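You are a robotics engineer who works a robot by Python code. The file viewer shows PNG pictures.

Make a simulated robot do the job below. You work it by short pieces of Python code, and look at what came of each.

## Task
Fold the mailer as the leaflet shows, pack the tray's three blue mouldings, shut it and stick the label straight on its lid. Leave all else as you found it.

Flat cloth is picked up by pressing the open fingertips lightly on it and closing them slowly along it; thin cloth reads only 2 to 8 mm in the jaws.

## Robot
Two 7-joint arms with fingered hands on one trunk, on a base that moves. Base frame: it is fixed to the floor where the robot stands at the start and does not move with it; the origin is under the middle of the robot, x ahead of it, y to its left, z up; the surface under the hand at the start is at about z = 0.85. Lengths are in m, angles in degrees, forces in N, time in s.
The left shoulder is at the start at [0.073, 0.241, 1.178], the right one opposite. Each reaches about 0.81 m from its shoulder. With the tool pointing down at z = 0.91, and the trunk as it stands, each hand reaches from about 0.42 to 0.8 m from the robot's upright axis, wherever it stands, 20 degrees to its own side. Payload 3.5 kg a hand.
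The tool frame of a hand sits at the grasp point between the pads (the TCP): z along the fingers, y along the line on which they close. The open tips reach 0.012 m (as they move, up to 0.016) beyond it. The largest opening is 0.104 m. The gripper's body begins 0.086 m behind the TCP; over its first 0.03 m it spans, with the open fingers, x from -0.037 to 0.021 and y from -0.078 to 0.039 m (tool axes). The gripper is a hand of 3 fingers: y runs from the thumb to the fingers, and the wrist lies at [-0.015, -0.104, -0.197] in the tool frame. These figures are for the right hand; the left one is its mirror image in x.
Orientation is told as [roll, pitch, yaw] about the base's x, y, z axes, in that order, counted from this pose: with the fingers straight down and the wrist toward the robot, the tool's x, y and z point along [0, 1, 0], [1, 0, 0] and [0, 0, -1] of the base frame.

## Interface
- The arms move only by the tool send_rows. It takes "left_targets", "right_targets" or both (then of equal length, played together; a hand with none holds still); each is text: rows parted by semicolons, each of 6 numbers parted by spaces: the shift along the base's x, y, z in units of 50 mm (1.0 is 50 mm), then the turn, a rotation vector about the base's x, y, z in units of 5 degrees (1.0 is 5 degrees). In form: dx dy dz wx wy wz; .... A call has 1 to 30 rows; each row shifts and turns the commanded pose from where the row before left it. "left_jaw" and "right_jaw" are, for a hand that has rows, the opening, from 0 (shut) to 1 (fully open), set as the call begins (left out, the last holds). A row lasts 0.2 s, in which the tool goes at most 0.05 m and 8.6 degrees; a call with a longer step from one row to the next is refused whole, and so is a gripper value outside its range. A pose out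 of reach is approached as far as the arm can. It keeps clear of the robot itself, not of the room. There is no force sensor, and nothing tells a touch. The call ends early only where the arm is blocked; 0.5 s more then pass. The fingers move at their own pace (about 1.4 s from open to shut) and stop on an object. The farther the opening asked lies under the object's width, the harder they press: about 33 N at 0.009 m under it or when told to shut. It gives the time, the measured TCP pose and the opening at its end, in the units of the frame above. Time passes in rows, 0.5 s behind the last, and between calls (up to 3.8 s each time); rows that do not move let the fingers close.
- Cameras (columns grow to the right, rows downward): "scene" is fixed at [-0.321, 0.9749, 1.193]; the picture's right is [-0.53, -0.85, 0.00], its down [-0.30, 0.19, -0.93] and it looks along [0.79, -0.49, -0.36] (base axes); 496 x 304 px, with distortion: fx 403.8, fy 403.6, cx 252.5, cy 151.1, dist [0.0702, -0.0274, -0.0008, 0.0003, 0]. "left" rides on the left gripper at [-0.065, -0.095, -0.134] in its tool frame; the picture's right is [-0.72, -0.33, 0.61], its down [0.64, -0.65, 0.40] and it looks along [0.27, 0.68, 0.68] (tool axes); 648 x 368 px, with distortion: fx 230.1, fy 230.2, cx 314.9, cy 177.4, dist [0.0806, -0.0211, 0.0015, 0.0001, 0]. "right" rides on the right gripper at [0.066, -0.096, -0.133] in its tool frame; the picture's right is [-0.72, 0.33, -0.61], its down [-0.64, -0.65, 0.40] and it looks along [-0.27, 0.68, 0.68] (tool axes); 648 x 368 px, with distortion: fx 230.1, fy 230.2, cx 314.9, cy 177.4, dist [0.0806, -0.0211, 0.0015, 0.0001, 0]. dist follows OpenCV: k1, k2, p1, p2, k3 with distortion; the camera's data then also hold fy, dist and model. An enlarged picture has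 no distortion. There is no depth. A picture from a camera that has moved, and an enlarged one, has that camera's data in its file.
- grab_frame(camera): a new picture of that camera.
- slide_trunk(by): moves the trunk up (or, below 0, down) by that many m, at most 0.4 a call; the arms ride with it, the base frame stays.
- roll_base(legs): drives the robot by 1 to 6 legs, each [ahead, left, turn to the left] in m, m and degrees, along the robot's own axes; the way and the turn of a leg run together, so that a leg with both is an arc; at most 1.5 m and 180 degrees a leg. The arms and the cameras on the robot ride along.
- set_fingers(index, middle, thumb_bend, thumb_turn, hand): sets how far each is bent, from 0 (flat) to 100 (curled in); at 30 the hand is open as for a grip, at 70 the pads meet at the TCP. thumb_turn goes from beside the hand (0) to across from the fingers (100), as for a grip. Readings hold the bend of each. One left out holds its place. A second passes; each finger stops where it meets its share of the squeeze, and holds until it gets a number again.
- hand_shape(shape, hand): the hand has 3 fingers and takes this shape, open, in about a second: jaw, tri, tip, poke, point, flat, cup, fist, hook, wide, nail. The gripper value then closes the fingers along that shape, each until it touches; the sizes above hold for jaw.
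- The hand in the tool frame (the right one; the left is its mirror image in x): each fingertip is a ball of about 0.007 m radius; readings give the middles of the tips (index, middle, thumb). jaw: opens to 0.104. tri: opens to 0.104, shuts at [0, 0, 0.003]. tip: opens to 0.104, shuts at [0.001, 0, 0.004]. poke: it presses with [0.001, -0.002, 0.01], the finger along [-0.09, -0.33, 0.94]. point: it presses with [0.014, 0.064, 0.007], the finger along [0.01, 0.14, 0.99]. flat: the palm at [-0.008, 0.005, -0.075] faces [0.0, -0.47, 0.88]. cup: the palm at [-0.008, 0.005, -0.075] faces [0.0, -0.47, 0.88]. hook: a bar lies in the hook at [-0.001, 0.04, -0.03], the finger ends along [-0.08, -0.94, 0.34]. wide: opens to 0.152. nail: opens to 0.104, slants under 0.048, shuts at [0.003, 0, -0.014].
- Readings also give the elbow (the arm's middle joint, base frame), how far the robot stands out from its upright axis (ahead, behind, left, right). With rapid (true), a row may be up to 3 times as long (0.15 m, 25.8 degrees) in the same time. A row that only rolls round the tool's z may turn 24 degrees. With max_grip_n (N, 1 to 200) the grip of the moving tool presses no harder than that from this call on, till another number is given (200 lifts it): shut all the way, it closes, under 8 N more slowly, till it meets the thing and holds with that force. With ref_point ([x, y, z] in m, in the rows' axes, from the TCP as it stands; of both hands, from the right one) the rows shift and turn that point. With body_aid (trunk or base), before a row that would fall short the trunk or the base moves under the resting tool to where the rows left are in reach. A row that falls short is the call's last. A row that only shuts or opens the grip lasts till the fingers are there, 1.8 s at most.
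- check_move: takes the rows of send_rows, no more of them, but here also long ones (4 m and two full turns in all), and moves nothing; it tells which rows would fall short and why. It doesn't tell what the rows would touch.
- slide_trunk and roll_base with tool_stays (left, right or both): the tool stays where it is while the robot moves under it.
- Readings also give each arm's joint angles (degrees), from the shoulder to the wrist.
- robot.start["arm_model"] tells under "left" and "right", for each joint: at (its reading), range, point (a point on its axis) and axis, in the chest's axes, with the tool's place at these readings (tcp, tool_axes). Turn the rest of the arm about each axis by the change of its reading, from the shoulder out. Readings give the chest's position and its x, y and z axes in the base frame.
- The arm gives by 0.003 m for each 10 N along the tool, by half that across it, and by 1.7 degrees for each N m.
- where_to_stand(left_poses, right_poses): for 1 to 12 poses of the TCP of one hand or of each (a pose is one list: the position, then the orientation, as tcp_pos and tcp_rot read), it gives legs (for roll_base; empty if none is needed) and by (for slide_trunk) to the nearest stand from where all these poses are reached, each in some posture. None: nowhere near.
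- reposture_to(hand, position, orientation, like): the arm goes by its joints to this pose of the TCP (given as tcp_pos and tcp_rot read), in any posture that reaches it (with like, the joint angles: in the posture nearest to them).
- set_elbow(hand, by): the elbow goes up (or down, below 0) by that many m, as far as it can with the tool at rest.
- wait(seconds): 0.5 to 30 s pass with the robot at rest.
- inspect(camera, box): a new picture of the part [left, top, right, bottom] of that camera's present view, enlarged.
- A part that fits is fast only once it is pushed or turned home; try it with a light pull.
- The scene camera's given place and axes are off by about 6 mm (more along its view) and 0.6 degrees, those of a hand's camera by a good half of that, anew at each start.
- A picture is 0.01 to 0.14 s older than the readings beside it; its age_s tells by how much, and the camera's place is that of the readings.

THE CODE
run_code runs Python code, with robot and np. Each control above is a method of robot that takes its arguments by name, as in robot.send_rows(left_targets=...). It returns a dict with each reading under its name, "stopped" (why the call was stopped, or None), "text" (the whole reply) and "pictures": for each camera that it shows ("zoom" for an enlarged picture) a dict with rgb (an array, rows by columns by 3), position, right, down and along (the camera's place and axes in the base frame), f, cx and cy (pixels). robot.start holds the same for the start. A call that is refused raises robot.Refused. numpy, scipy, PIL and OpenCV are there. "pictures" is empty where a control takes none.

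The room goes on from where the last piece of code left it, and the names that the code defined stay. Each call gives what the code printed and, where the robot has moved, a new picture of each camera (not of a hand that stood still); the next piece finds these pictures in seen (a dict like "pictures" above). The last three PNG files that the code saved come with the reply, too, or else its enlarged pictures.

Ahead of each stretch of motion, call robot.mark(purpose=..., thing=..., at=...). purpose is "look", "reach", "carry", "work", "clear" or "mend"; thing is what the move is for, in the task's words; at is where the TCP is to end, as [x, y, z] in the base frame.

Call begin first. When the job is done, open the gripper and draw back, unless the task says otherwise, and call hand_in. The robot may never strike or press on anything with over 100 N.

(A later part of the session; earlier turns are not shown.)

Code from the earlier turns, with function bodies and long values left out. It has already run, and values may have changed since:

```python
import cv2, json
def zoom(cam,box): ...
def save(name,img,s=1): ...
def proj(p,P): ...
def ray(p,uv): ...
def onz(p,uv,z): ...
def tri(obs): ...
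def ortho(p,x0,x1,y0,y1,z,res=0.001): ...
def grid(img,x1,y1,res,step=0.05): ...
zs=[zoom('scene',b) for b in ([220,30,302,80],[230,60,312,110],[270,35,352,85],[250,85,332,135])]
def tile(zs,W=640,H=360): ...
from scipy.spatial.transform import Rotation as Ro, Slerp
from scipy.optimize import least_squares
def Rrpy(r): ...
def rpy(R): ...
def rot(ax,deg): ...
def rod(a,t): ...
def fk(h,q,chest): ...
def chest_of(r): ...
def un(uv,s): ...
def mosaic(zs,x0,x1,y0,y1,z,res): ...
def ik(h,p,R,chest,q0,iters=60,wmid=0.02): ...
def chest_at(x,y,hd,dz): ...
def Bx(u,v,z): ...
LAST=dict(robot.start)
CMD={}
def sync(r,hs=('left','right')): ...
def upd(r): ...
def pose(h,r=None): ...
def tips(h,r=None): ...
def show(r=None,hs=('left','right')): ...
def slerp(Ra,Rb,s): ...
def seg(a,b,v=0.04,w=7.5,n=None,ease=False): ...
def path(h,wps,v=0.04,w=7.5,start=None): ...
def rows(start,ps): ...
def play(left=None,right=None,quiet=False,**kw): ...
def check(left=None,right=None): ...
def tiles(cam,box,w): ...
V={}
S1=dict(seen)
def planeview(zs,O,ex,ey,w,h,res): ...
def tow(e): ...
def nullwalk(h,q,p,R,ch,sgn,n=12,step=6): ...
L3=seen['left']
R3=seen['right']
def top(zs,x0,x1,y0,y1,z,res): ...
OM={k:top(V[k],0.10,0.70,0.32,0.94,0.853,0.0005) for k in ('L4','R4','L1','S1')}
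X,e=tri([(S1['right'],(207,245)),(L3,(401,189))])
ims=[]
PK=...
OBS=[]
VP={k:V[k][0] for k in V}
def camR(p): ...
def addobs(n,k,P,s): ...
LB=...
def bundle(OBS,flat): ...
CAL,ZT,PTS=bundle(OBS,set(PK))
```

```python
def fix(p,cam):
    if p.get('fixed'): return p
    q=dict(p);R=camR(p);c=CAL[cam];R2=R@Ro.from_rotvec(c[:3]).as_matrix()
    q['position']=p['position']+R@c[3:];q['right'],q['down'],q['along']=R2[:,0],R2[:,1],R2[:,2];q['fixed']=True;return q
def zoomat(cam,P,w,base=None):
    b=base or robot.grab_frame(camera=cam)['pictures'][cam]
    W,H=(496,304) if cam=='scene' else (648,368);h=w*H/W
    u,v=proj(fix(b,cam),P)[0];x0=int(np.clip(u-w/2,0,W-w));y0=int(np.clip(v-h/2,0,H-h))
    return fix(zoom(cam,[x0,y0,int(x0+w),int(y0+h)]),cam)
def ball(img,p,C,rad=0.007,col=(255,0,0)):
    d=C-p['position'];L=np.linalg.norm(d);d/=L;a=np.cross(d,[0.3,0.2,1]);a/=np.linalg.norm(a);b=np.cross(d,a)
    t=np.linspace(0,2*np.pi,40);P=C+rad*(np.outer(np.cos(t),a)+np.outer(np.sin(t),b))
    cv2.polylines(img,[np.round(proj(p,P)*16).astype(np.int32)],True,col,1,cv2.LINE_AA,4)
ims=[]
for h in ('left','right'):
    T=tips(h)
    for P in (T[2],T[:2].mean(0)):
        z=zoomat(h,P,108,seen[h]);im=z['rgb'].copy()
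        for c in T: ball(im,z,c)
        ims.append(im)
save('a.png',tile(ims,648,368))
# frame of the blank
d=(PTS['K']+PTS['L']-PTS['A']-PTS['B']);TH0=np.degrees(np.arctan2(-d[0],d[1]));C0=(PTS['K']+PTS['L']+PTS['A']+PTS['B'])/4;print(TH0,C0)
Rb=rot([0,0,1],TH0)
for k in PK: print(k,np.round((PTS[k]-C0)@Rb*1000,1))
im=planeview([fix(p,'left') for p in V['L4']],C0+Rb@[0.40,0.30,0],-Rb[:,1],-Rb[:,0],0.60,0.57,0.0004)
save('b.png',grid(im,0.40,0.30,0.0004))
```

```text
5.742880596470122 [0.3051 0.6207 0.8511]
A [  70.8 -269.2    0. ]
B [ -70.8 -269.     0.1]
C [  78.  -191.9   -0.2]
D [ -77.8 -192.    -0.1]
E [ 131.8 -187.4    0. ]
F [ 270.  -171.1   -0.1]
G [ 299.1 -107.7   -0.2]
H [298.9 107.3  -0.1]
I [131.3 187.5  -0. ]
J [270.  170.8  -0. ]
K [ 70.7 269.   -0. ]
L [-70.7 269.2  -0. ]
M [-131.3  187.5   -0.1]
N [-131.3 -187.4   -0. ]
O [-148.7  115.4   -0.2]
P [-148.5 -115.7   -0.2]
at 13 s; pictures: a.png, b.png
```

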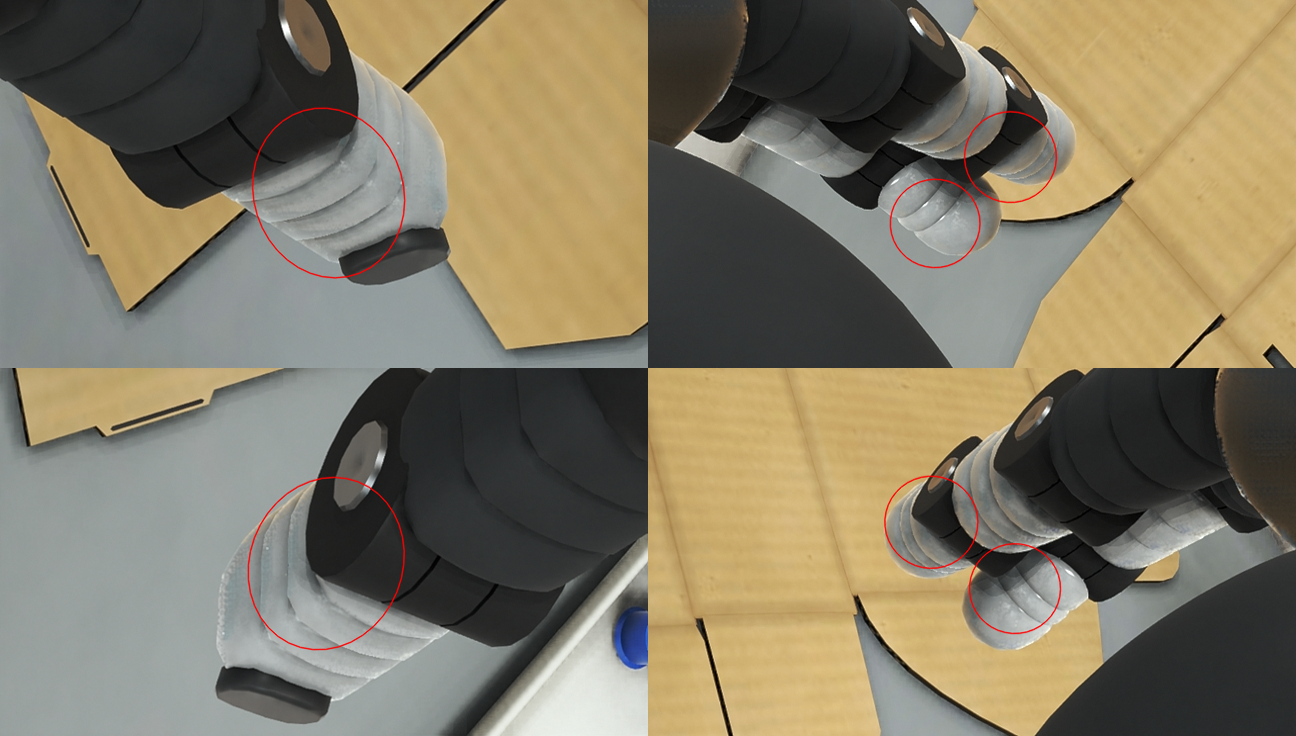

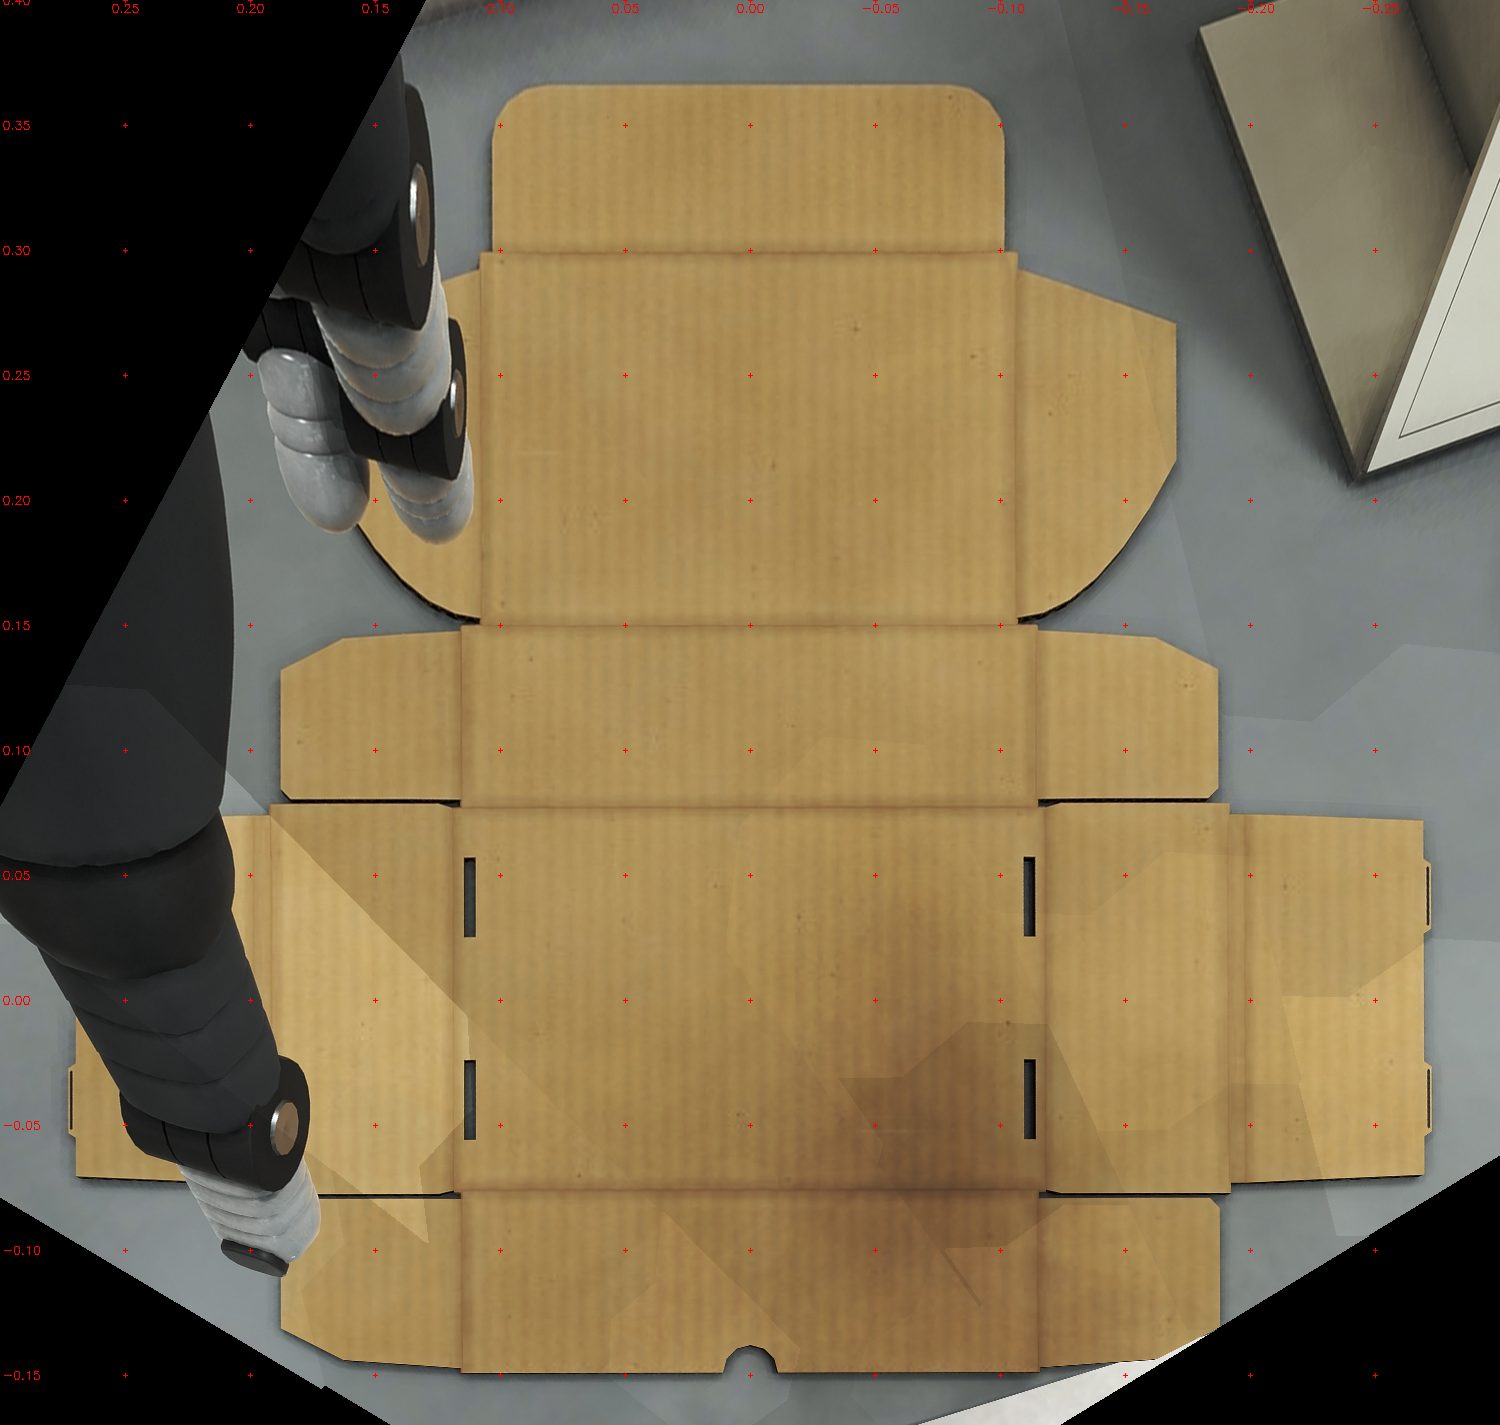

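```python
HZ={'lt':zoom('left',[295,268,403,329]),'lf':zoom('left',[240,135,348,196]),'rt':zoom('right',[222,278,330,339]),'rf':zoom('right',[285,137,393,198])}
print([z['rgb'].shape for z in HZ.values()])
save('a.png',np.vstack([np.hstack([HZ['lt']['rgb'][:366,:648],HZ['lf']['rgb'][:366,:648]]),np.hstack([HZ['rt']['rgb'][:366,:648],HZ['rf']['rgb'][:366,:648]])]))
T0=tips('left',robot.start);ims=[]
for z in (zs[2],zs[3]):
    z=fix(z,'scene');im=z['rgb'].copy()
    for c in T0: ball(im,z,c)
    ims.append(im)
save('b.png',np.hstack([i[:300,:490] for i in ims]),1.5)
```

```text
[(372, 648, 3), (372, 648, 3), (372, 648, 3), (372, 648, 3)]
at 13 s; pictures: a.png, b.png
```

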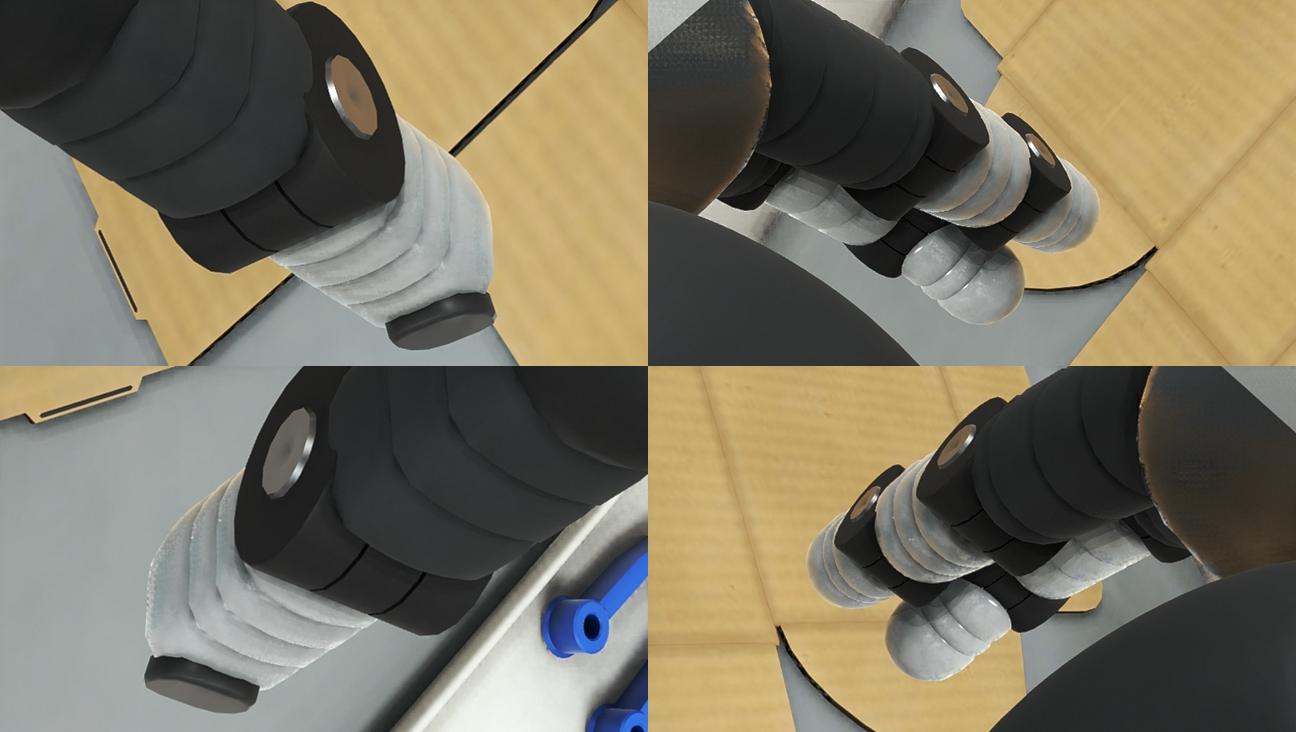

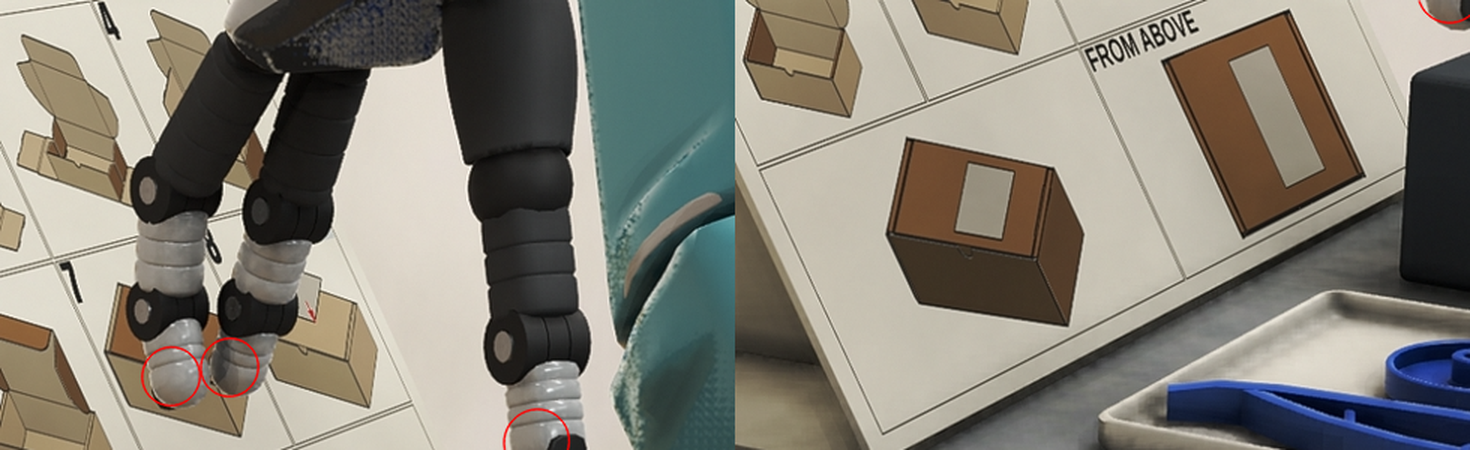

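```python
KN=[]  # (cam, picture, pixel, known point, sigma)
Tl,Tr=tips('left'),tips('right')
KN+=[('left',HZ['lf'],(407,208),Tl[0],.0025),('left',HZ['lf'],(332,280),Tl[1],.0025),('left',HZ['lt'],(417,243),Tl[2],.004)]
KN+=[('right',HZ['rf'],(204,198),Tr[0],.0025),('right',HZ['rf'],(282,271),Tr[1],.0025),('right',HZ['rt'],(222,240),Tr[2],.004)]
KN+=[('scene',zs[2],un((238,365),1.5),T0[0],.001),('scene',zs[2],un((175,372),1.5),T0[1],.001)]
def bundle(OBS,flat,KN,zprior=None):
    names=sorted(set(o[0] for o in OBS));views=sorted(set(o[2] for o in OBS));cams=['left','right','scene']
    X0=[]
    for n in names:
        A=np.zeros((3,3));b=np.zeros(3)
        for o in OBS:
            if o[0]==n: d=camR(VP[o[2]])@o[3];Mx=np.eye(3)-np.outer(d,d);A+=Mx;b+=Mx@VP[o[2]]['position']
        X0.append(np.linalg.solve(A,b))
    x0=np.r_[np.zeros(18),0.85,np.zeros(6*len(views)),np.ravel(X0)];nv=6*len(views)
    CR={k:camR(VP[k]) for k in views}
    KK=[(cams.index(c),camR(p).T@ray(p,uv)[0],camR(p).T@(P-p['position']),s) for c,p,uv,P,s in KN]
    def f(x):
        C=x[:18].reshape(3,6);W=x[19:19+nv].reshape(-1,6);X=x[19+nv:].reshape(-1,3);out=[];T={}
        for i,k in enumerate(views):
            c=C[cams.index({'L':'left','R':'right','S':'scene'}[k[0]])]+W[i];T[k]=(VP[k]['position']+CR[k]@c[3:],CR[k]@Ro.from_rotvec(c[:3]).as_matrix())
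        for n,c,k,d,s in OBS:
            v=T[k][1].T@(X[names.index(n)]-T[k][0]);out+=list((v/np.linalg.norm(v)-d)/s)
        for ci,d,P,s in KK:
            v=Ro.from_rotvec(C[ci,:3]).as_matrix().T@(P-C[ci,3:]);out+=list((v/np.linalg.norm(v)-d)/s)
        for i,n in enumerate(names):
            if n in flat: out.append((X[i,2]-x[18])/0.0003)
        out+=list((C/np.array([[.004]*3+[.0025]*3]*2+[[.007]*3+[.004,.004,.008]])).ravel())
        out+=list((W/np.array([[.0012]*3+[.0004]*3 if k[0]!='S' else [1e-5]*6 for k in views])).ravel())
        if zprior: out.append((x[18]-zprior[0])/zprior[1])
        return np.array(out)
    s=least_squares(f,x0,loss='soft_l1',f_scale=2);x=s.x;cov=np.linalg.inv(s.jac.T@s.jac);sd=np.sqrt(np.diag(cov))
    print('rms',np.sqrt(np.mean(s.fun[:3*len(OBS)]**2)*1.5),'z',x[18],sd[18]);print(x[:18].reshape(3,6)*1000);print(sd[:18].reshape(3,6)*1000)
    print('known',np.linalg.norm(s.fun[3*len(OBS):3*len(OBS)+3*len(KN)].reshape(-1,3),axis=1))
    print('views',views,np.round(x[19:19+nv].reshape(-1,6)*1000,1))
    return dict(zip(cams,x[:18].reshape(3,6))),x[18],dict(zip(names,x[19+nv:].reshape(-1,3)))
CAL,ZT,PTS=bundle(OBS,set(PK),KN)
d=(PTS['K']+PTS['L']-PTS['A']-PTS['B']);TH0=np.degrees(np.arctan2(-d[0],d[1]));C0=(PTS['K']+PTS['L']+PTS['A']+PTS['B'])/4;print(TH0,C0)
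Rb=rot([0,0,1],TH0)
for k in 'AEGO': print(k,np.round((PTS[k]-C0)@Rb*1000,1))
for i in range(4): print(PTS['lab%d'%i])
```

```text
rms 0.3413423929038586 z 0.8513026237084894 0.0007819304170408308
[[ 1.223   0.1026  2.8325 -2.8301  2.3059  1.8695]
 [-5.0552  0.2999  6.1615  4.7233 -3.2766  7.8348]
 [ 3.7243  1.0189  4.4782 -0.2626 -5.4737 -2.1446]]
[[1.6364 1.5599 1.3143 0.4677 0.4873 0.7142]
 [1.8609 1.9001 1.4934 0.5665 0.581  0.8195]
 [1.0695 1.3926 0.9709 1.362  1.1183 1.8371]]
known [1.2477 0.7739 1.0187 1.7356 0.8971 2.7457 0.8729 2.1866]
views ['L1', 'L2', 'L3', 'L4', 'R1', 'R3', 'R4', 'S1'] [[ 0.2 -0.1 -1.   0.1 -0.2  0.1]
 [-0.8  0.2  0.3  0.   0.2  0. ]
 [ 1.4 -0.1 -0.1 -0.  -0.4  0. ]
 [ 0.2  1.   0.9  0.4  0.1 -0.1]
 [-0.7 -1.5 -0.  -0.4  0.2 -0.2]
 [ 0.1  1.1  0.2  0.3 -0.1  0.1]
 [ 0.1 -0.1  0.4 -0.2 -0.2 -0. ]
 [ 0.  -0.  -0.  -0.  -0.  -0. ]]
5.818275001276137 [0.3058 0.6234 0.8514]
A [  70.7 -268.9    0. ]
E [ 131.6 -187.1   -0. ]
G [ 298.6 -107.6   -0.2]
O [-148.5  115.7   -0.1]
[0.6018 0.0966 0.9248]
[0.6292 0.026  0.925 ]
[ 0.5235 -0.0158  0.9247]
[0.4955 0.0551 0.9247]
at 13 s; pictures: none, as the robot has not moved
```

```python
Z0=0.8513
im=top([fix(p,'right') for p in V['R4']],0.0,0.30,0.25,0.85,Z0-0.0033,0.0005);im2=top([fix(p,'left') for p in V['L4']],0.0,0.30,0.25,0.85,Z0-0.0033,0.0005)
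save('a.png',np.vstack([grid(im,0.30,0.85,0.0005),grid(im2,0.30,0.85,0.0005)]))
BOX=dict(C=np.array([C0[0],C0[1],Z0]),th=TH0)
def Bp(u,v=None,z=None,B=None):
    B=B or BOX;x=np.array([u,v,z],float) if v is not None else np.asarray(u,float)
    return B['C']+x@rot([0,0,1],B['th']).T
def toB(P,B=None):
    B=B or BOX;return (np.asarray(P)-B['C'])@rot([0,0,1],B['th'])
def BR(roll,pitch,yaw,B=None): return Rrpy([roll,pitch,yaw+(B or BOX)['th']])
def at(P,R,tip): return (np.asarray(P)-R@np.asarray(tip),R)
n2=np.array([np.cos(np.radians(22.2)),np.sin(np.radians(22.2)),0]);t2=np.array([-n2[1],n2[0],0])
BOX2=dict(C=0.457*n2+0.455*t2+[0,0,Z0],th=22.0);print(BOX2)
def reach(h,ps,q=None,ch=None,pr=True):
    q=np.array(q if q is not None else LAST[h+'_joint angles'],float);ch=ch or chest_of(LAST);out=[]
    for p,R in ps:
        q,e,mg,pts=ik(h,p,R,ch,q,iters=14,wmid=0.004);out.append((q,e,mg,pts[3]))
    if pr:
        for i in sorted(set(np.linspace(0,len(ps)-1,min(len(ps),6)).round().astype(int))): print(' ',h,i,out[i][0].round(),'err %.4f mg %.0f'%out[i][1:3],'elbow',toB(out[i][3]).round(2))
        print('  worst err %.4f, least margin %.0f'%(max(o[1] for o in out),min(o[2] for o in out)))
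    return out
pl=path('left',[(Bp(0.01,0.06,0.04),BR(0,0,-75)),(Bp(0.01,0.06,0.012),None),(Bp(0.01,0.06,0.012,BOX2),BR(0,0,-75,BOX2))])
o=reach('left',pl);check(left=pl)
for yaw,pit in ((30,-10),(45,-10),(45,-20)):
    Rr=BR(0,pit,yaw,BOX2);th_=(0,-0.017,-0.01)
    pr=path('right',[at(Bp(-0.17,-0.075,0.04,BOX2),Rr,th_),at(Bp(-0.16,-0.075,-0.02,BOX2),Rr,th_),at(Bp(-0.055,-0.075,0.057,BOX2),Rr,th_)])
    print(yaw,pit);o=reach('right',pr);check(right=pr)
```

```text
{'C': array([0.2512, 0.5939, 0.8513]), 'th': 22.0}
  left 0 [ 49.  34. -40. 119.  47. -89.  23.] err 0.0000 mg 24 elbow [-0.37  0.29  0.26]
  left 2 [ 48.  32. -42. 107.  53. -79.   3.] err 0.0000 mg 35 elbow [-0.37  0.28  0.25]
  left 5 [ 52.  25. -47.  84.  67. -71. -31.] err 0.0000 mg 43 elbow [-0.34  0.25  0.25]
  left 7 [ 57.  17. -50.  61.  76. -71. -57.] err 0.0000 mg 39 elbow [-0.3   0.22  0.26]
  left 10 [ 53.  15. -52.  58.  77. -67. -63.] err 0.0000 mg 37 elbow [-0.31  0.21  0.25]
  left 12 [ 44.  25. -54.  83.  66. -61. -37.] err 0.0000 mg 47 elbow [-0.36  0.24  0.22]
  worst err 0.0000, least margin 24
every row is in reach
left fingertips at the last pose, as now bent (base frame): [[0.269, 0.602, 0.86], [0.283, 0.611, 0.859], [0.203, 0.699, 0.861]]
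30 -10
  right 0 [ 57.  64. -56. 143.  54. -74.  45.] err 0.0044 mg 0 elbow [-0.19 -0.59  0.35]
  right 2 [ 47.  57. -64. 143.  32. -74.  52.] err 0.0197 mg 0 elbow [-0.2  -0.57  0.3 ]
  right 5 [ 33.  45. -76. 138.   1. -70.  57.] err 0.0000 mg 5 elbow [-0.23 -0.53  0.23]
  right 7 [ 26.  41. -79. 127. -10. -62.  60.] err 0.0000 mg 16 elbow [-0.25 -0.52  0.2 ]
  right 10 [ 34.  39. -76. 121.   0. -59.  56.] err 0.0000 mg 22 elbow [-0.22 -0.5   0.21]
  right 12 [ 43.  38. -73. 118.  12. -59.  51.] err 0.0000 mg 25 elbow [-0.19 -0.49  0.23]
  worst err 0.0197, least margin 0
right hand would fall short: row 2, 3, 4 (row 2: joint 4 at its end (1 is at the shoulder); short by 0.024 m and 1.0 degrees; another posture of the arm reaches the last pose; with body_aid the robot looks for a place from which the rows are in reach)
right fingertips at the last pose, as now bent (base frame): [[0.27, 0.566, 0.909], [0.284, 0.557, 0.908], [0.204, 0.472, 0.889]]
45 -10
  right 0 [ 57.  64. -55. 143.  55. -73.  42.] err 0.0004 mg 0 elbow [-0.2  -0.59  0.35]
  right 2 [ 47.  59. -63. 143.  37. -68.  44.] err 0.0087 mg 0 elbow [-0.2  -0.58  0.31]
  right 5 [ 33.  49. -73. 136.  12. -58.  43.] err 0.0000 mg 7 elbow [-0.23 -0.55  0.24]
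  right 7 [ 28.  44. -76. 126.   3. -49.  43.] err 0.0000 mg 17 elbow [-0.24 -0.53  0.22]
  right 10 [ 36.  42. -75. 118.  14. -46.  39.] err 0.0000 mg 25 elbow [-0.21 -0.51  0.23]
  right 12 [ 47.  41. -74. 115.  27. -47.  34.] err 0.0000 mg 28 elbow [-0.18 -0.5   0.25]
  worst err 0.0093, least margin 0
every row is in reach
right fingertips at the last pose, as now bent (base frame): [[0.252, 0.575, 0.909], [0.268, 0.57, 0.908], [0.213, 0.467, 0.889]]
45 -20
  right 0 [ 56.  65. -55. 143.  54. -71.  42.] err 0.0056 mg 0 elbow [-0.2  -0.59  0.35]
  right 2 [ 43.  62. -62. 143.  32. -62.  45.] err 0.0208 mg 0 elbow [-0.21 -0.59  0.31]
  right 5 [ 26.  52. -70. 137.   0. -48.  47.] err 0.0000 mg 6 elbow [-0.25 -0.57  0.24]
  right 7 [ 19.  47. -71. 125. -12. -36.  49.] err 0.0000 mg 18 elbow [-0.28 -0.55  0.21]
  right 10 [ 30.  45. -73. 118.  -1. -34.  46.] err 0.0000 mg 25 elbow [-0.24 -0.53  0.22]
  right 12 [ 42.  44. -75. 116.  13. -35.  42.] err 0.0000 mg 27 elbow [-0.2  -0.52  0.25]
  worst err 0.0208, least margin 0
right hand would fall short: row 2, 3 (row 2: joint 4 at its end (1 is at the shoulder); short by 0.025 m and 2.0 degrees; another posture of the arm reaches the last pose; with body_aid the robot looks for a place from which the rows are in reach)
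right fingertips at the last pose, as now bent (base frame): [[0.251, 0.574, 0.922], [0.268, 0.569, 0.921], [0.214, 0.47, 0.882]]
at 13 s; pictures: scene, a.png
```

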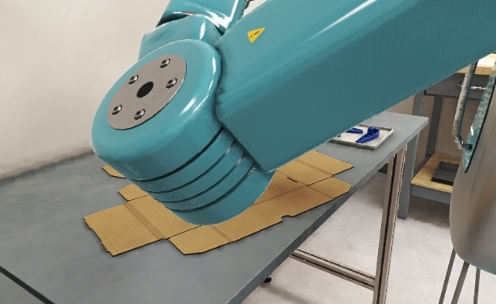

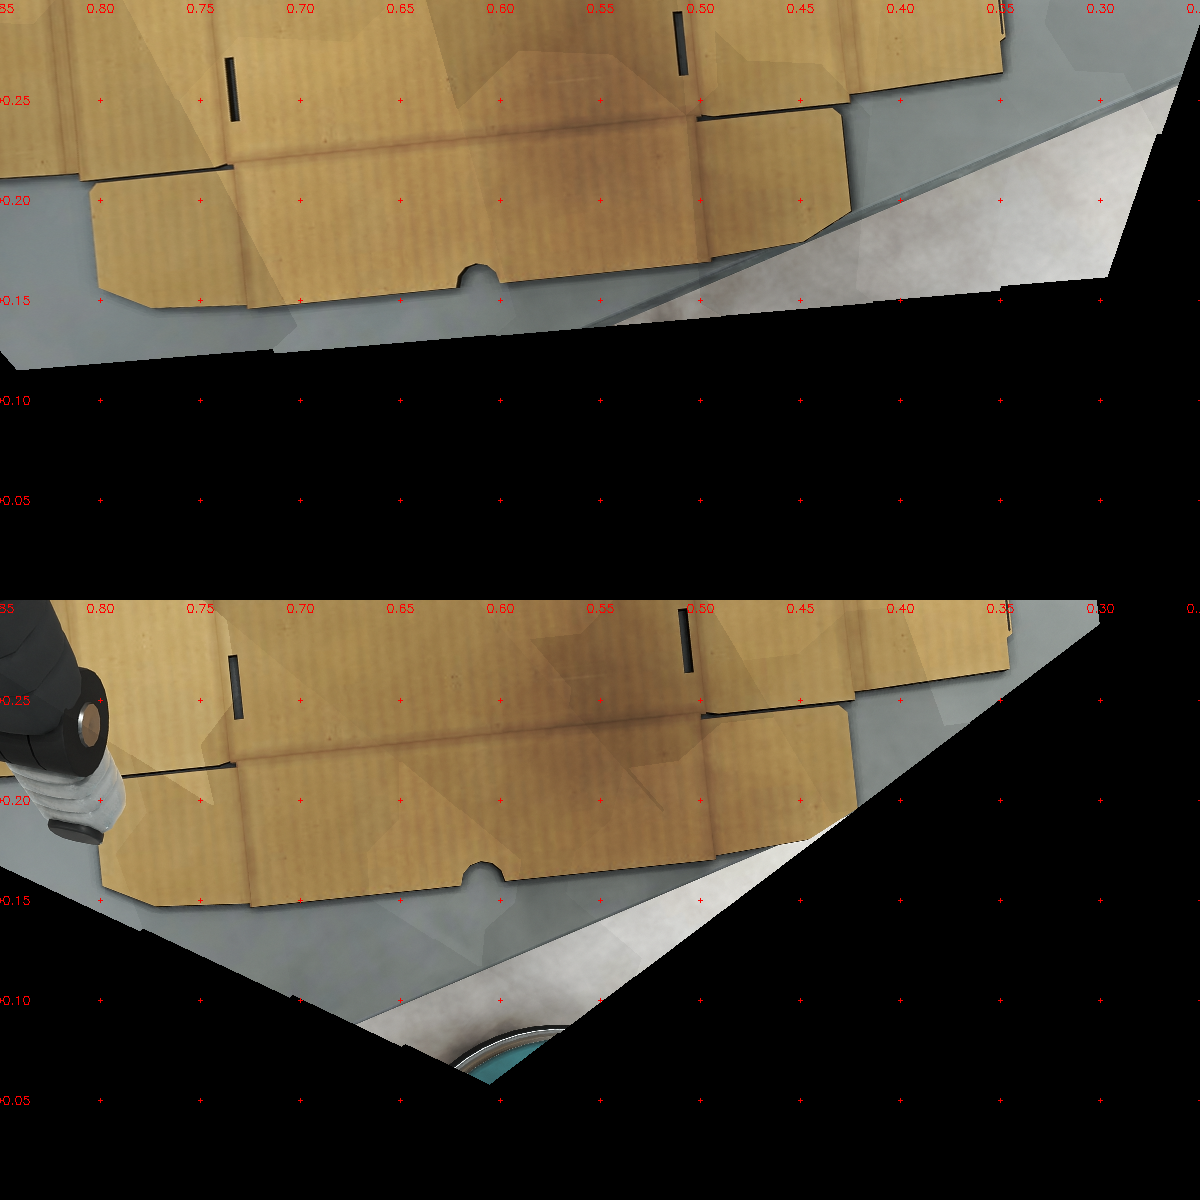

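```python
n2=np.array([np.cos(np.radians(22.8)),np.sin(np.radians(22.8)),0]);t2=np.array([-n2[1],n2[0],0]);EDGE=0.3435
BOX2=dict(C=0.470*n2+0.455*t2+[0,0,Z0],th=22.5)
def bez(h,pts,Rend,v=0.04,w=7.5,n=None,start=None,ease=True,rs=(0,1)):
    a=start or CMD[h];P=np.array([a[0]]+[np.asarray(p,float) for p in pts]);Rend=a[1] if Rend is None else Rend
    def ev(t):
        Q=P.copy()
        while len(Q)>1: Q=Q[:-1]*(1-t)+Q[1:]*t
        return Q[0]
    def mk(n):
        s=np.arange(1,n+1)/n
        if ease: s=0.5*s+0.5*s*s*(3-2*s)
        return [(ev(t),slerp(a[1],Rend,np.clip((t-rs[0])/(rs[1]-rs[0]),0,1))) for t in s]
    if n: return mk(n)
    for n in range(1,200):
        o=mk(n);c=[a]+o
        if all(np.linalg.norm(x[0]-y[0])<=v and np.degrees(Ro.from_matrix(x[1]@y[1].T).magnitude())<=w for x,y in zip(c,c[1:])): return o
def both(la,ra,**k):
    n=max(len(bez('left',*la,**k)),len(bez('right',*ra,**k)))
    return dict(left=bez('left',*la,n=n,**k),right=bez('right',*ra,n=n,**k))
Rr=BR(0,-10,45,BOX2);pr=at(Bp(-0.175,-0.085,0.03,BOX2),Rr,(0,-0.017,-0.01))[0]
mv=both(([Bp(0.01,0.06,0.09),Bp(0.01,0.06,0.025)],BR(0,0,-75)),([pr+[0.05,0,0.05],pr],Rr))
check(**mv)
robot.mark(purpose='reach',thing='mailer',at=Bp(0.01,0.06,0.025).round(3).tolist())
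r=upd(robot.hand_shape(shape='nail',hand='right'));show(r,('right',))
r=play(**mv,left_jaw=0.58,right_jaw=0.2)
```

```text
every row is in reach
left fingertips at the last pose, as now bent (base frame): [[0.326, 0.626, 0.872], [0.342, 0.631, 0.871], [0.29, 0.738, 0.874]]
right fingertips at the last pose, as now bent (base frame): [[0.151, 0.528, 0.882], [0.167, 0.523, 0.881], [0.113, 0.419, 0.862]]
t 13.6 stopped None
right [0.248  0.3727 1.0895] [-0.2 -0.1 51.4] err mm [ 0.  -0.1 -0.2] deg [0. 0. 0.] gap 0.0977 nail [31.0, 90.0, 30.0, 97.0]
   q [61.4, 66.3, -51.6, 140.5, 64.3, -75.7, 39.5] tips [[0.0002, 0.0591, 0.0016], [-0.0097, -0.0028, -0.0423], [-0.0005, -0.0589, 0.0023]]
t 16.5 stopped None
left [0.309  0.682  0.8751] [  0.2   0.1 -69.1] err mm [-0.7 -2.1 -1.2] deg [ 0.2 -0.2  0.1] gap 0.0586 jaw [47.0, 46.0, 48.0, 100.0]
   q [60.3, 7.6, -50.3, 40.1, 79.4, -70.9, -75.8] tips [[-0.0056, 0.0371, 0.0035], [0.011, 0.0377, 0.0045], [-0.0004, -0.0372, 0.0029]]
right [0.1358 0.4731 0.8766] [-0.3 -9.9 67.8] err mm [ 0.9 -0.1  2.2] deg [-0.2 -0.2  0.2] gap 0.0207 nail [72.0, 93.0, 50.0, 100.0]
   q [29.3, 46.7, -74.9, 129.6, 6.6, -50.7, 41.2] tips [[0.0016, 0.0177, -0.0141], [-0.0087, -0.004, -0.0463], [0.0023, -0.0175, -0.0146]]
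at 17 s; pictures: scene, right, left
```

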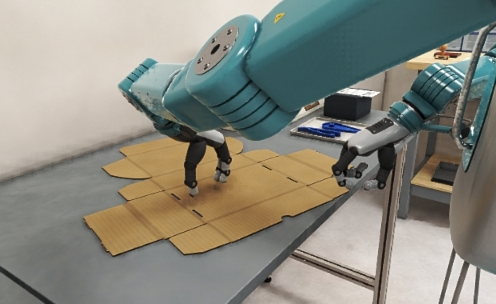

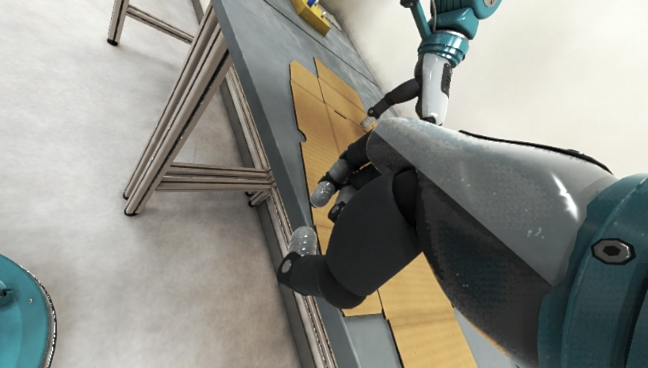

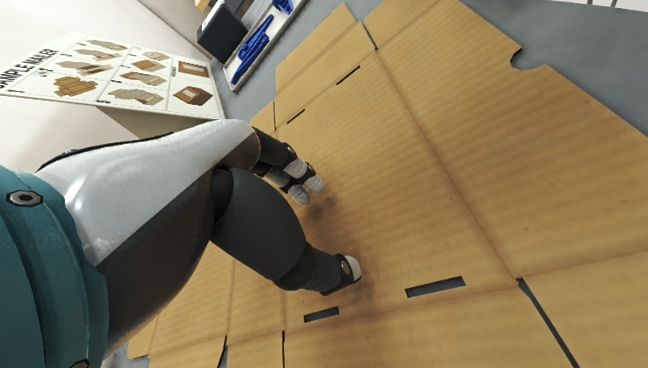

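```python
Tr=tips('right');Tl=tips('left')
z1=zoomat('scene',Tr[2]+[0,0.01,0.01],70,seen['scene']);z2=zoomat('scene',Tl.mean(0)+[0,0,0.02],82,seen['scene']);z3=zoomat('right',Tr[[0,2]].mean(0),130,seen['right']);z4=zoomat('scene',Tr[2]+[-0.03,-0.03,0.08],150,seen['scene'])
ims=[]
for z,T in ((z1,Tr),(z2,Tl),(z3,Tr),(z4,Tr)):
    im=z['rgb'].copy()
    for c in T: ball(im,z,c)
    ims.append(im)
save('a.png',tile(ims,744,456))
```

```text
at 17 s; pictures: a.png
```

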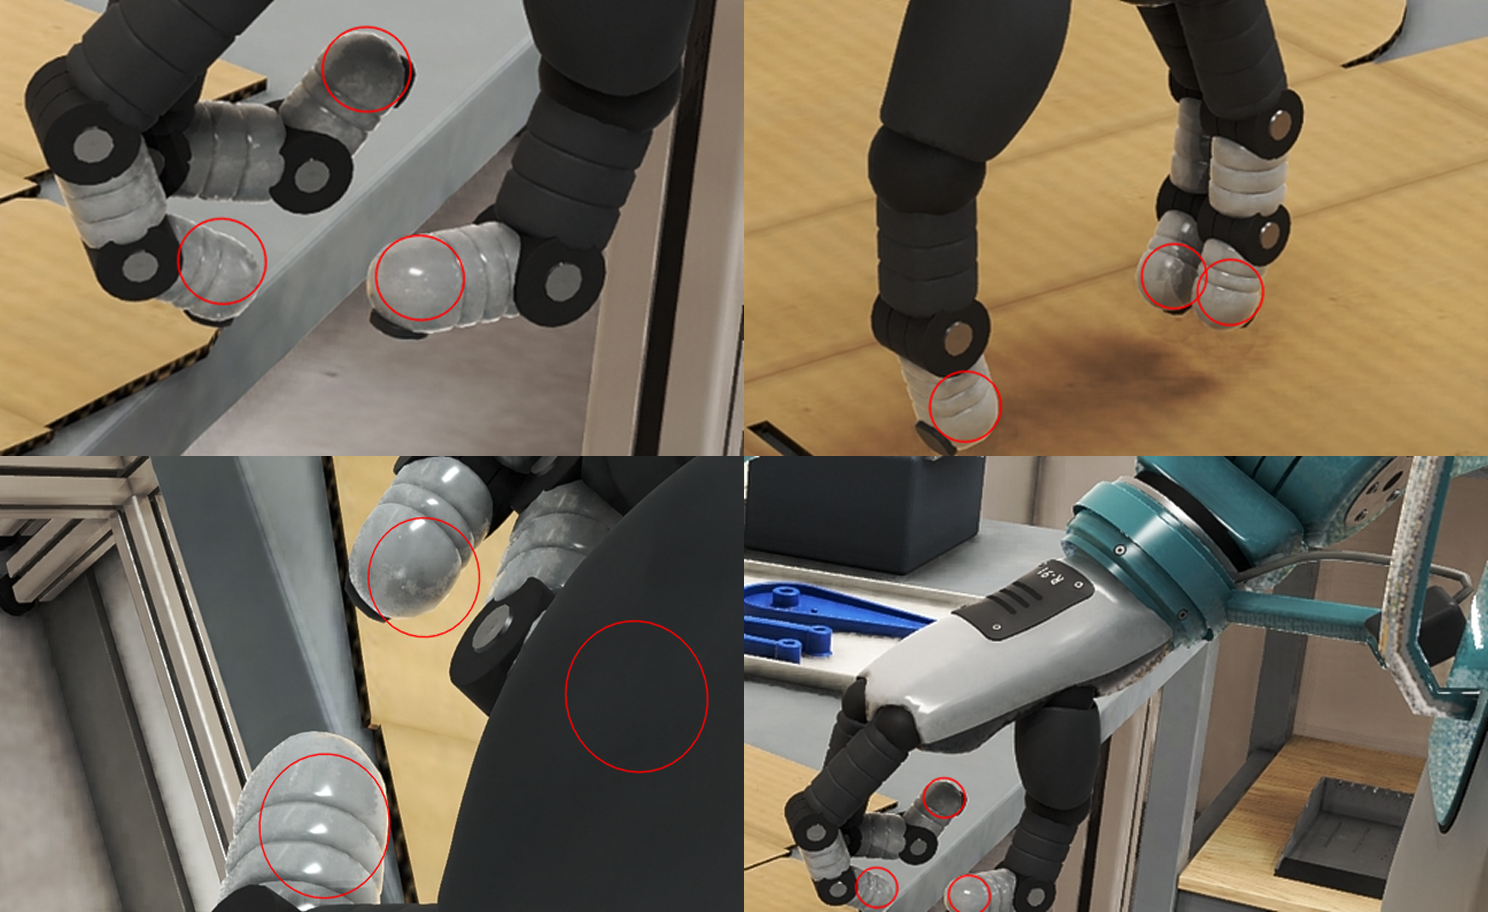

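```python
Ph=Bp(0.01,0.06,0.0085)
robot.mark(purpose='work',thing='mailer',at=Ph.round(3).tolist())
r=play(left=path('left',[(Bp(0.01,0.06,0.014),BR(0,-0.9,-75),0.012),(Ph,None,0.003)]));print(tips('left')[:,2]-0.007)
```

```text
t 17.6 stopped None
left [0.312  0.6809 0.8647] [  0.2  -0.5 -69. ] err mm [ 2.3 -3.2  4.9] deg [ 0.4 -0.   0.2] gap 0.0601 jaw [47.0, 47.0, 47.0, 99.0]
   q [60.9, 5.4, -49.4, 33.9, 80.2, -69.9, -80.3] tips [[-0.0056, 0.0371, 0.0035], [0.0103, 0.0377, 0.0039], [-0.0008, -0.0394, 0.0025]]
[0.8545 0.8542 0.8549]
at 18 s; pictures: scene, left
```

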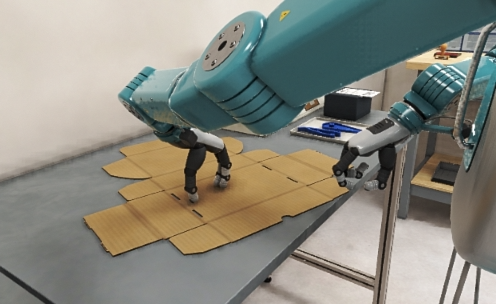

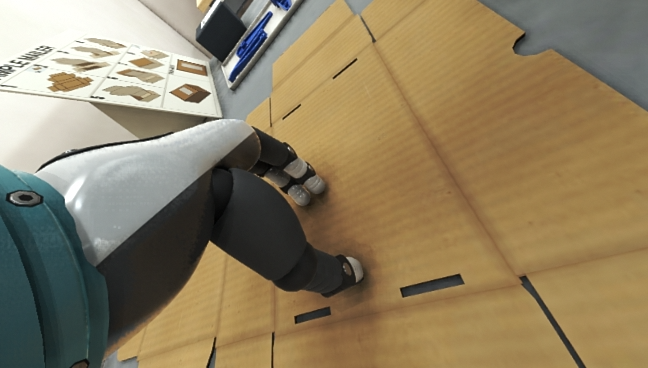

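```python
CAL,ZT,PTS=bundle(OBS,set(PK),KN,(0.853,0.0004))
d=(PTS['K']+PTS['L']-PTS['A']-PTS['B']);TH0=np.degrees(np.arctan2(-d[0],d[1]));C0=(PTS['K']+PTS['L']+PTS['A']+PTS['B'])/4;print(TH0,C0)
Z0=0.853;BOX=dict(C=np.array([C0[0],C0[1],Z0]),th=TH0);BOX2['C'][2]=Z0
rel=toB(CMD['left'][0]);print(rel, toB(pose('left')[0]))
rel2=toB(pose('left')[0]);rel2[2]=rel[2]+0.002
a=(CMD['left'][0]+[0,0,0.002],CMD['left'][1]);b=(Bp(rel2,B=BOX2),BR(0,-0.9,-75,BOX2))
robot.mark(purpose='carry',thing='mailer',at=b[0].round(3).tolist())
r=play(left=[a]+seg(a,b,n=10,ease=True));print(tips('left')[:,2]-0.007)
```

```text
rms 0.35311021234593165 z 0.8526253702424352 0.00040192081878874823
[[ 1.1868  0.2402  2.5435 -2.9272  2.2334  1.4937]
 [-4.8251  0.1375  6.1748  4.8032 -3.3314  7.5821]
 [ 3.5654  0.8979  4.5175  0.4453 -6.5318 -0.6655]]
[[1.6424 1.568  1.2959 0.4641 0.4903 0.6956]
 [1.8635 1.9001 1.4984 0.5652 0.587  0.8155]
 [1.0716 1.3964 0.9734 1.3116 0.995  1.6856]]
known [1.3578 0.5984 1.0003 1.9595 0.7441 2.7875 1.0306 2.137 ]
views ['L1', 'L2', 'L3', 'L4', 'R1', 'R3', 'R4', 'S1'] [[-0.1 -0.3 -0.8  0.  -0.1  0.1]
 [-0.8  0.1  0.3  0.   0.2  0. ]
 [ 1.2 -0.2 -0.1 -0.1 -0.4  0. ]
 [ 0.6  1.2  0.7  0.5 -0.1 -0.1]
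 [-0.9 -1.5 -0.1 -0.4  0.3 -0.2]
 [ 0.3  1.1  0.3  0.3 -0.1  0.1]
 [ 0.3 -0.   0.5 -0.1 -0.3 -0. ]
 [ 0.  -0.  -0.  -0.  -0.  -0. ]]
5.830759220144985 [0.3053 0.6228 0.8527]
[0.0106 0.0605 0.0068] [0.0126 0.0571 0.0117]
t 20.4 stopped None
left [0.25   0.6573 0.866 ] [  0.1  -0.5 -52.7] err mm [ 3.2 -1.8  4.2] deg [ 0.4  0.2 -0.2] gap 0.0605 jaw [47.0, 47.0, 47.0, 99.0]
   q [44.8, 22.8, -52.5, 79.4, 66.8, -61.2, -39.5] tips [[-0.0056, 0.0371, 0.0035], [0.0108, 0.0374, 0.0039], [-0.0014, -0.0369, 0.0029]]
[0.8558 0.8554 0.8558]
at 20 s; pictures: scene, left
```

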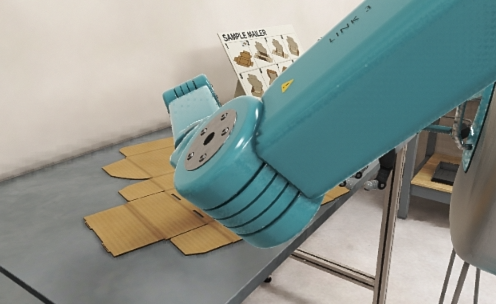

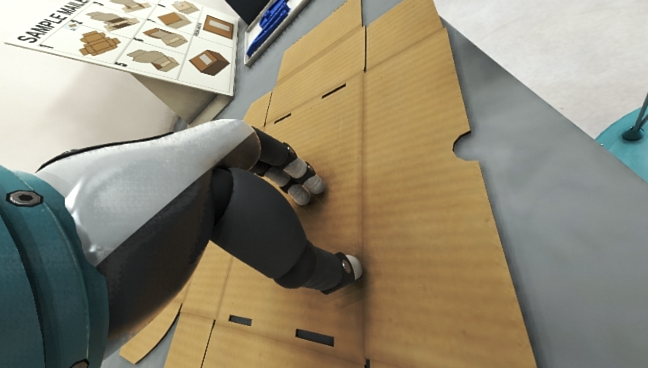

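```python
robot.mark(purpose='mend',thing='mailer',at=Bp(0.005,0.09,0.02).round(3).tolist())
r=play(left=bez('left',[CMD['left'][0]+[0,0,0.03],Bp(0.005,0.09,0.035),Bp(0.005,0.09,0.022)],BR(0,0,-72)))
r=upd(robot.set_fingers(index=20,middle=20,thumb_bend=28,hand='left'));show(r,('left',));print(tips('left'),toB(tips('left')))
```

```text
t 21.6 stopped None
left [0.3027 0.7107 0.8744] [  0.1   0.  -66.4] err mm [ 1.6 -2.2 -0.6] deg [ 0.  -0.1 -0.2] gap 0.0614 jaw [47.0, 47.0, 46.0, 99.0]
   q [59.2, 11.9, -49.9, 43.1, 80.7, -70.7, -74.8] tips [[-0.0056, 0.0371, 0.0035], [0.0108, 0.0374, 0.0039], [-0.0016, -0.0382, 0.0033]]
t 22.8 stopped None
left [0.302  0.7125 0.8723] [  0.2   0.2 -66.1] err mm [ 0.9 -0.4 -2.7] deg [ 0.3 -0.1  0.1] gap 0.1174 fingers [22.0, 20.0, 21.0, 99.0]
   q [59.2, 12.0, -50.0, 43.2, 80.6, -70.6, -74.7] tips [[-0.0068, 0.0707, -0.0027], [0.0106, 0.0756, 0.0003], [0.0035, -0.061, 0.0005]]
[[0.3244 0.6451 0.8747]
 [0.3423 0.6477 0.8718]
 [0.2805 0.7697 0.872 ]] [[ 0.0213  0.0202  0.0217]
 [ 0.0394  0.021   0.0188]
 [-0.0097  0.1486  0.019 ]]
at 23 s; pictures: scene, left
```

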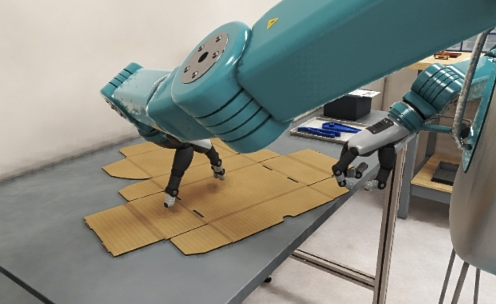

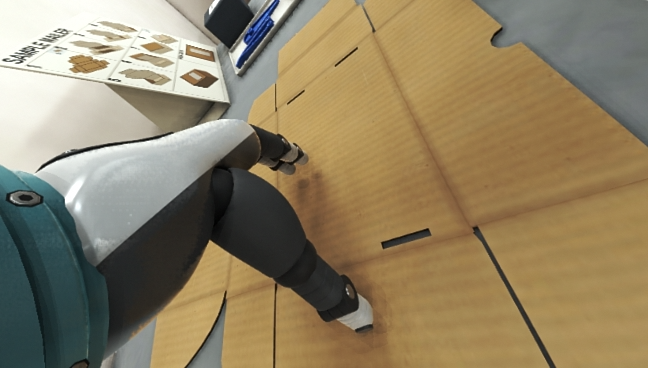

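```python
Tl=tips('left')
z1=zoomat('scene',Tl[2]+[0,0,0.01],50,seen['scene']);z2=zoomat('scene',Tl[:2].mean(0)+[0,0,0.01],50,seen['scene'])
ims=[]
for z in (z1,z2):
    im=z['rgb'].copy()
    for c in Tl: ball(im,z,c)
    ims.append(im)
Ph=CMD['left'][0]+[0,0,-0.0135]
robot.mark(purpose='work',thing='mailer',at=Ph.round(3).tolist())
r=play(left=path('left',[(Ph+[0,0,0.005],None,0.009),(Ph,None,0.003)]));print(toB(tips('left')))
Tl=tips('left');b=robot.grab_frame(camera='scene')['pictures']['scene']
for z in (zoomat('scene',Tl[2]+[0,0,0.01],50,b),zoomat('scene',Tl[:2].mean(0)+[0,0,0.01],50,b)):
    im=z['rgb'].copy()
    for c in Tl: ball(im,z,c)
    ims.append(im)
save('a.png',tile(ims,620,380))
```

```text
t 23.9 stopped None
left [0.3015 0.7108 0.86  ] [  0.2   0.2 -66.1] err mm [ 0.4 -2.1 -1.5] deg [ 0.3 -0.1  0.1] gap 0.1192 fingers [20.0, 20.0, 17.0, 100.0]
   q [58.8, 10.8, -49.8, 40.2, 80.5, -69.5, -76.9] tips [[-0.007, 0.0731, -0.0038], [0.0106, 0.0756, 0.0003], [0.0035, -0.061, 0.0005]]
[[ 0.0212  0.0162  0.0105]
 [ 0.0387  0.0193  0.0065]
 [-0.0104  0.147   0.0067]]
at 24 s; pictures: scene, left, a.png
```

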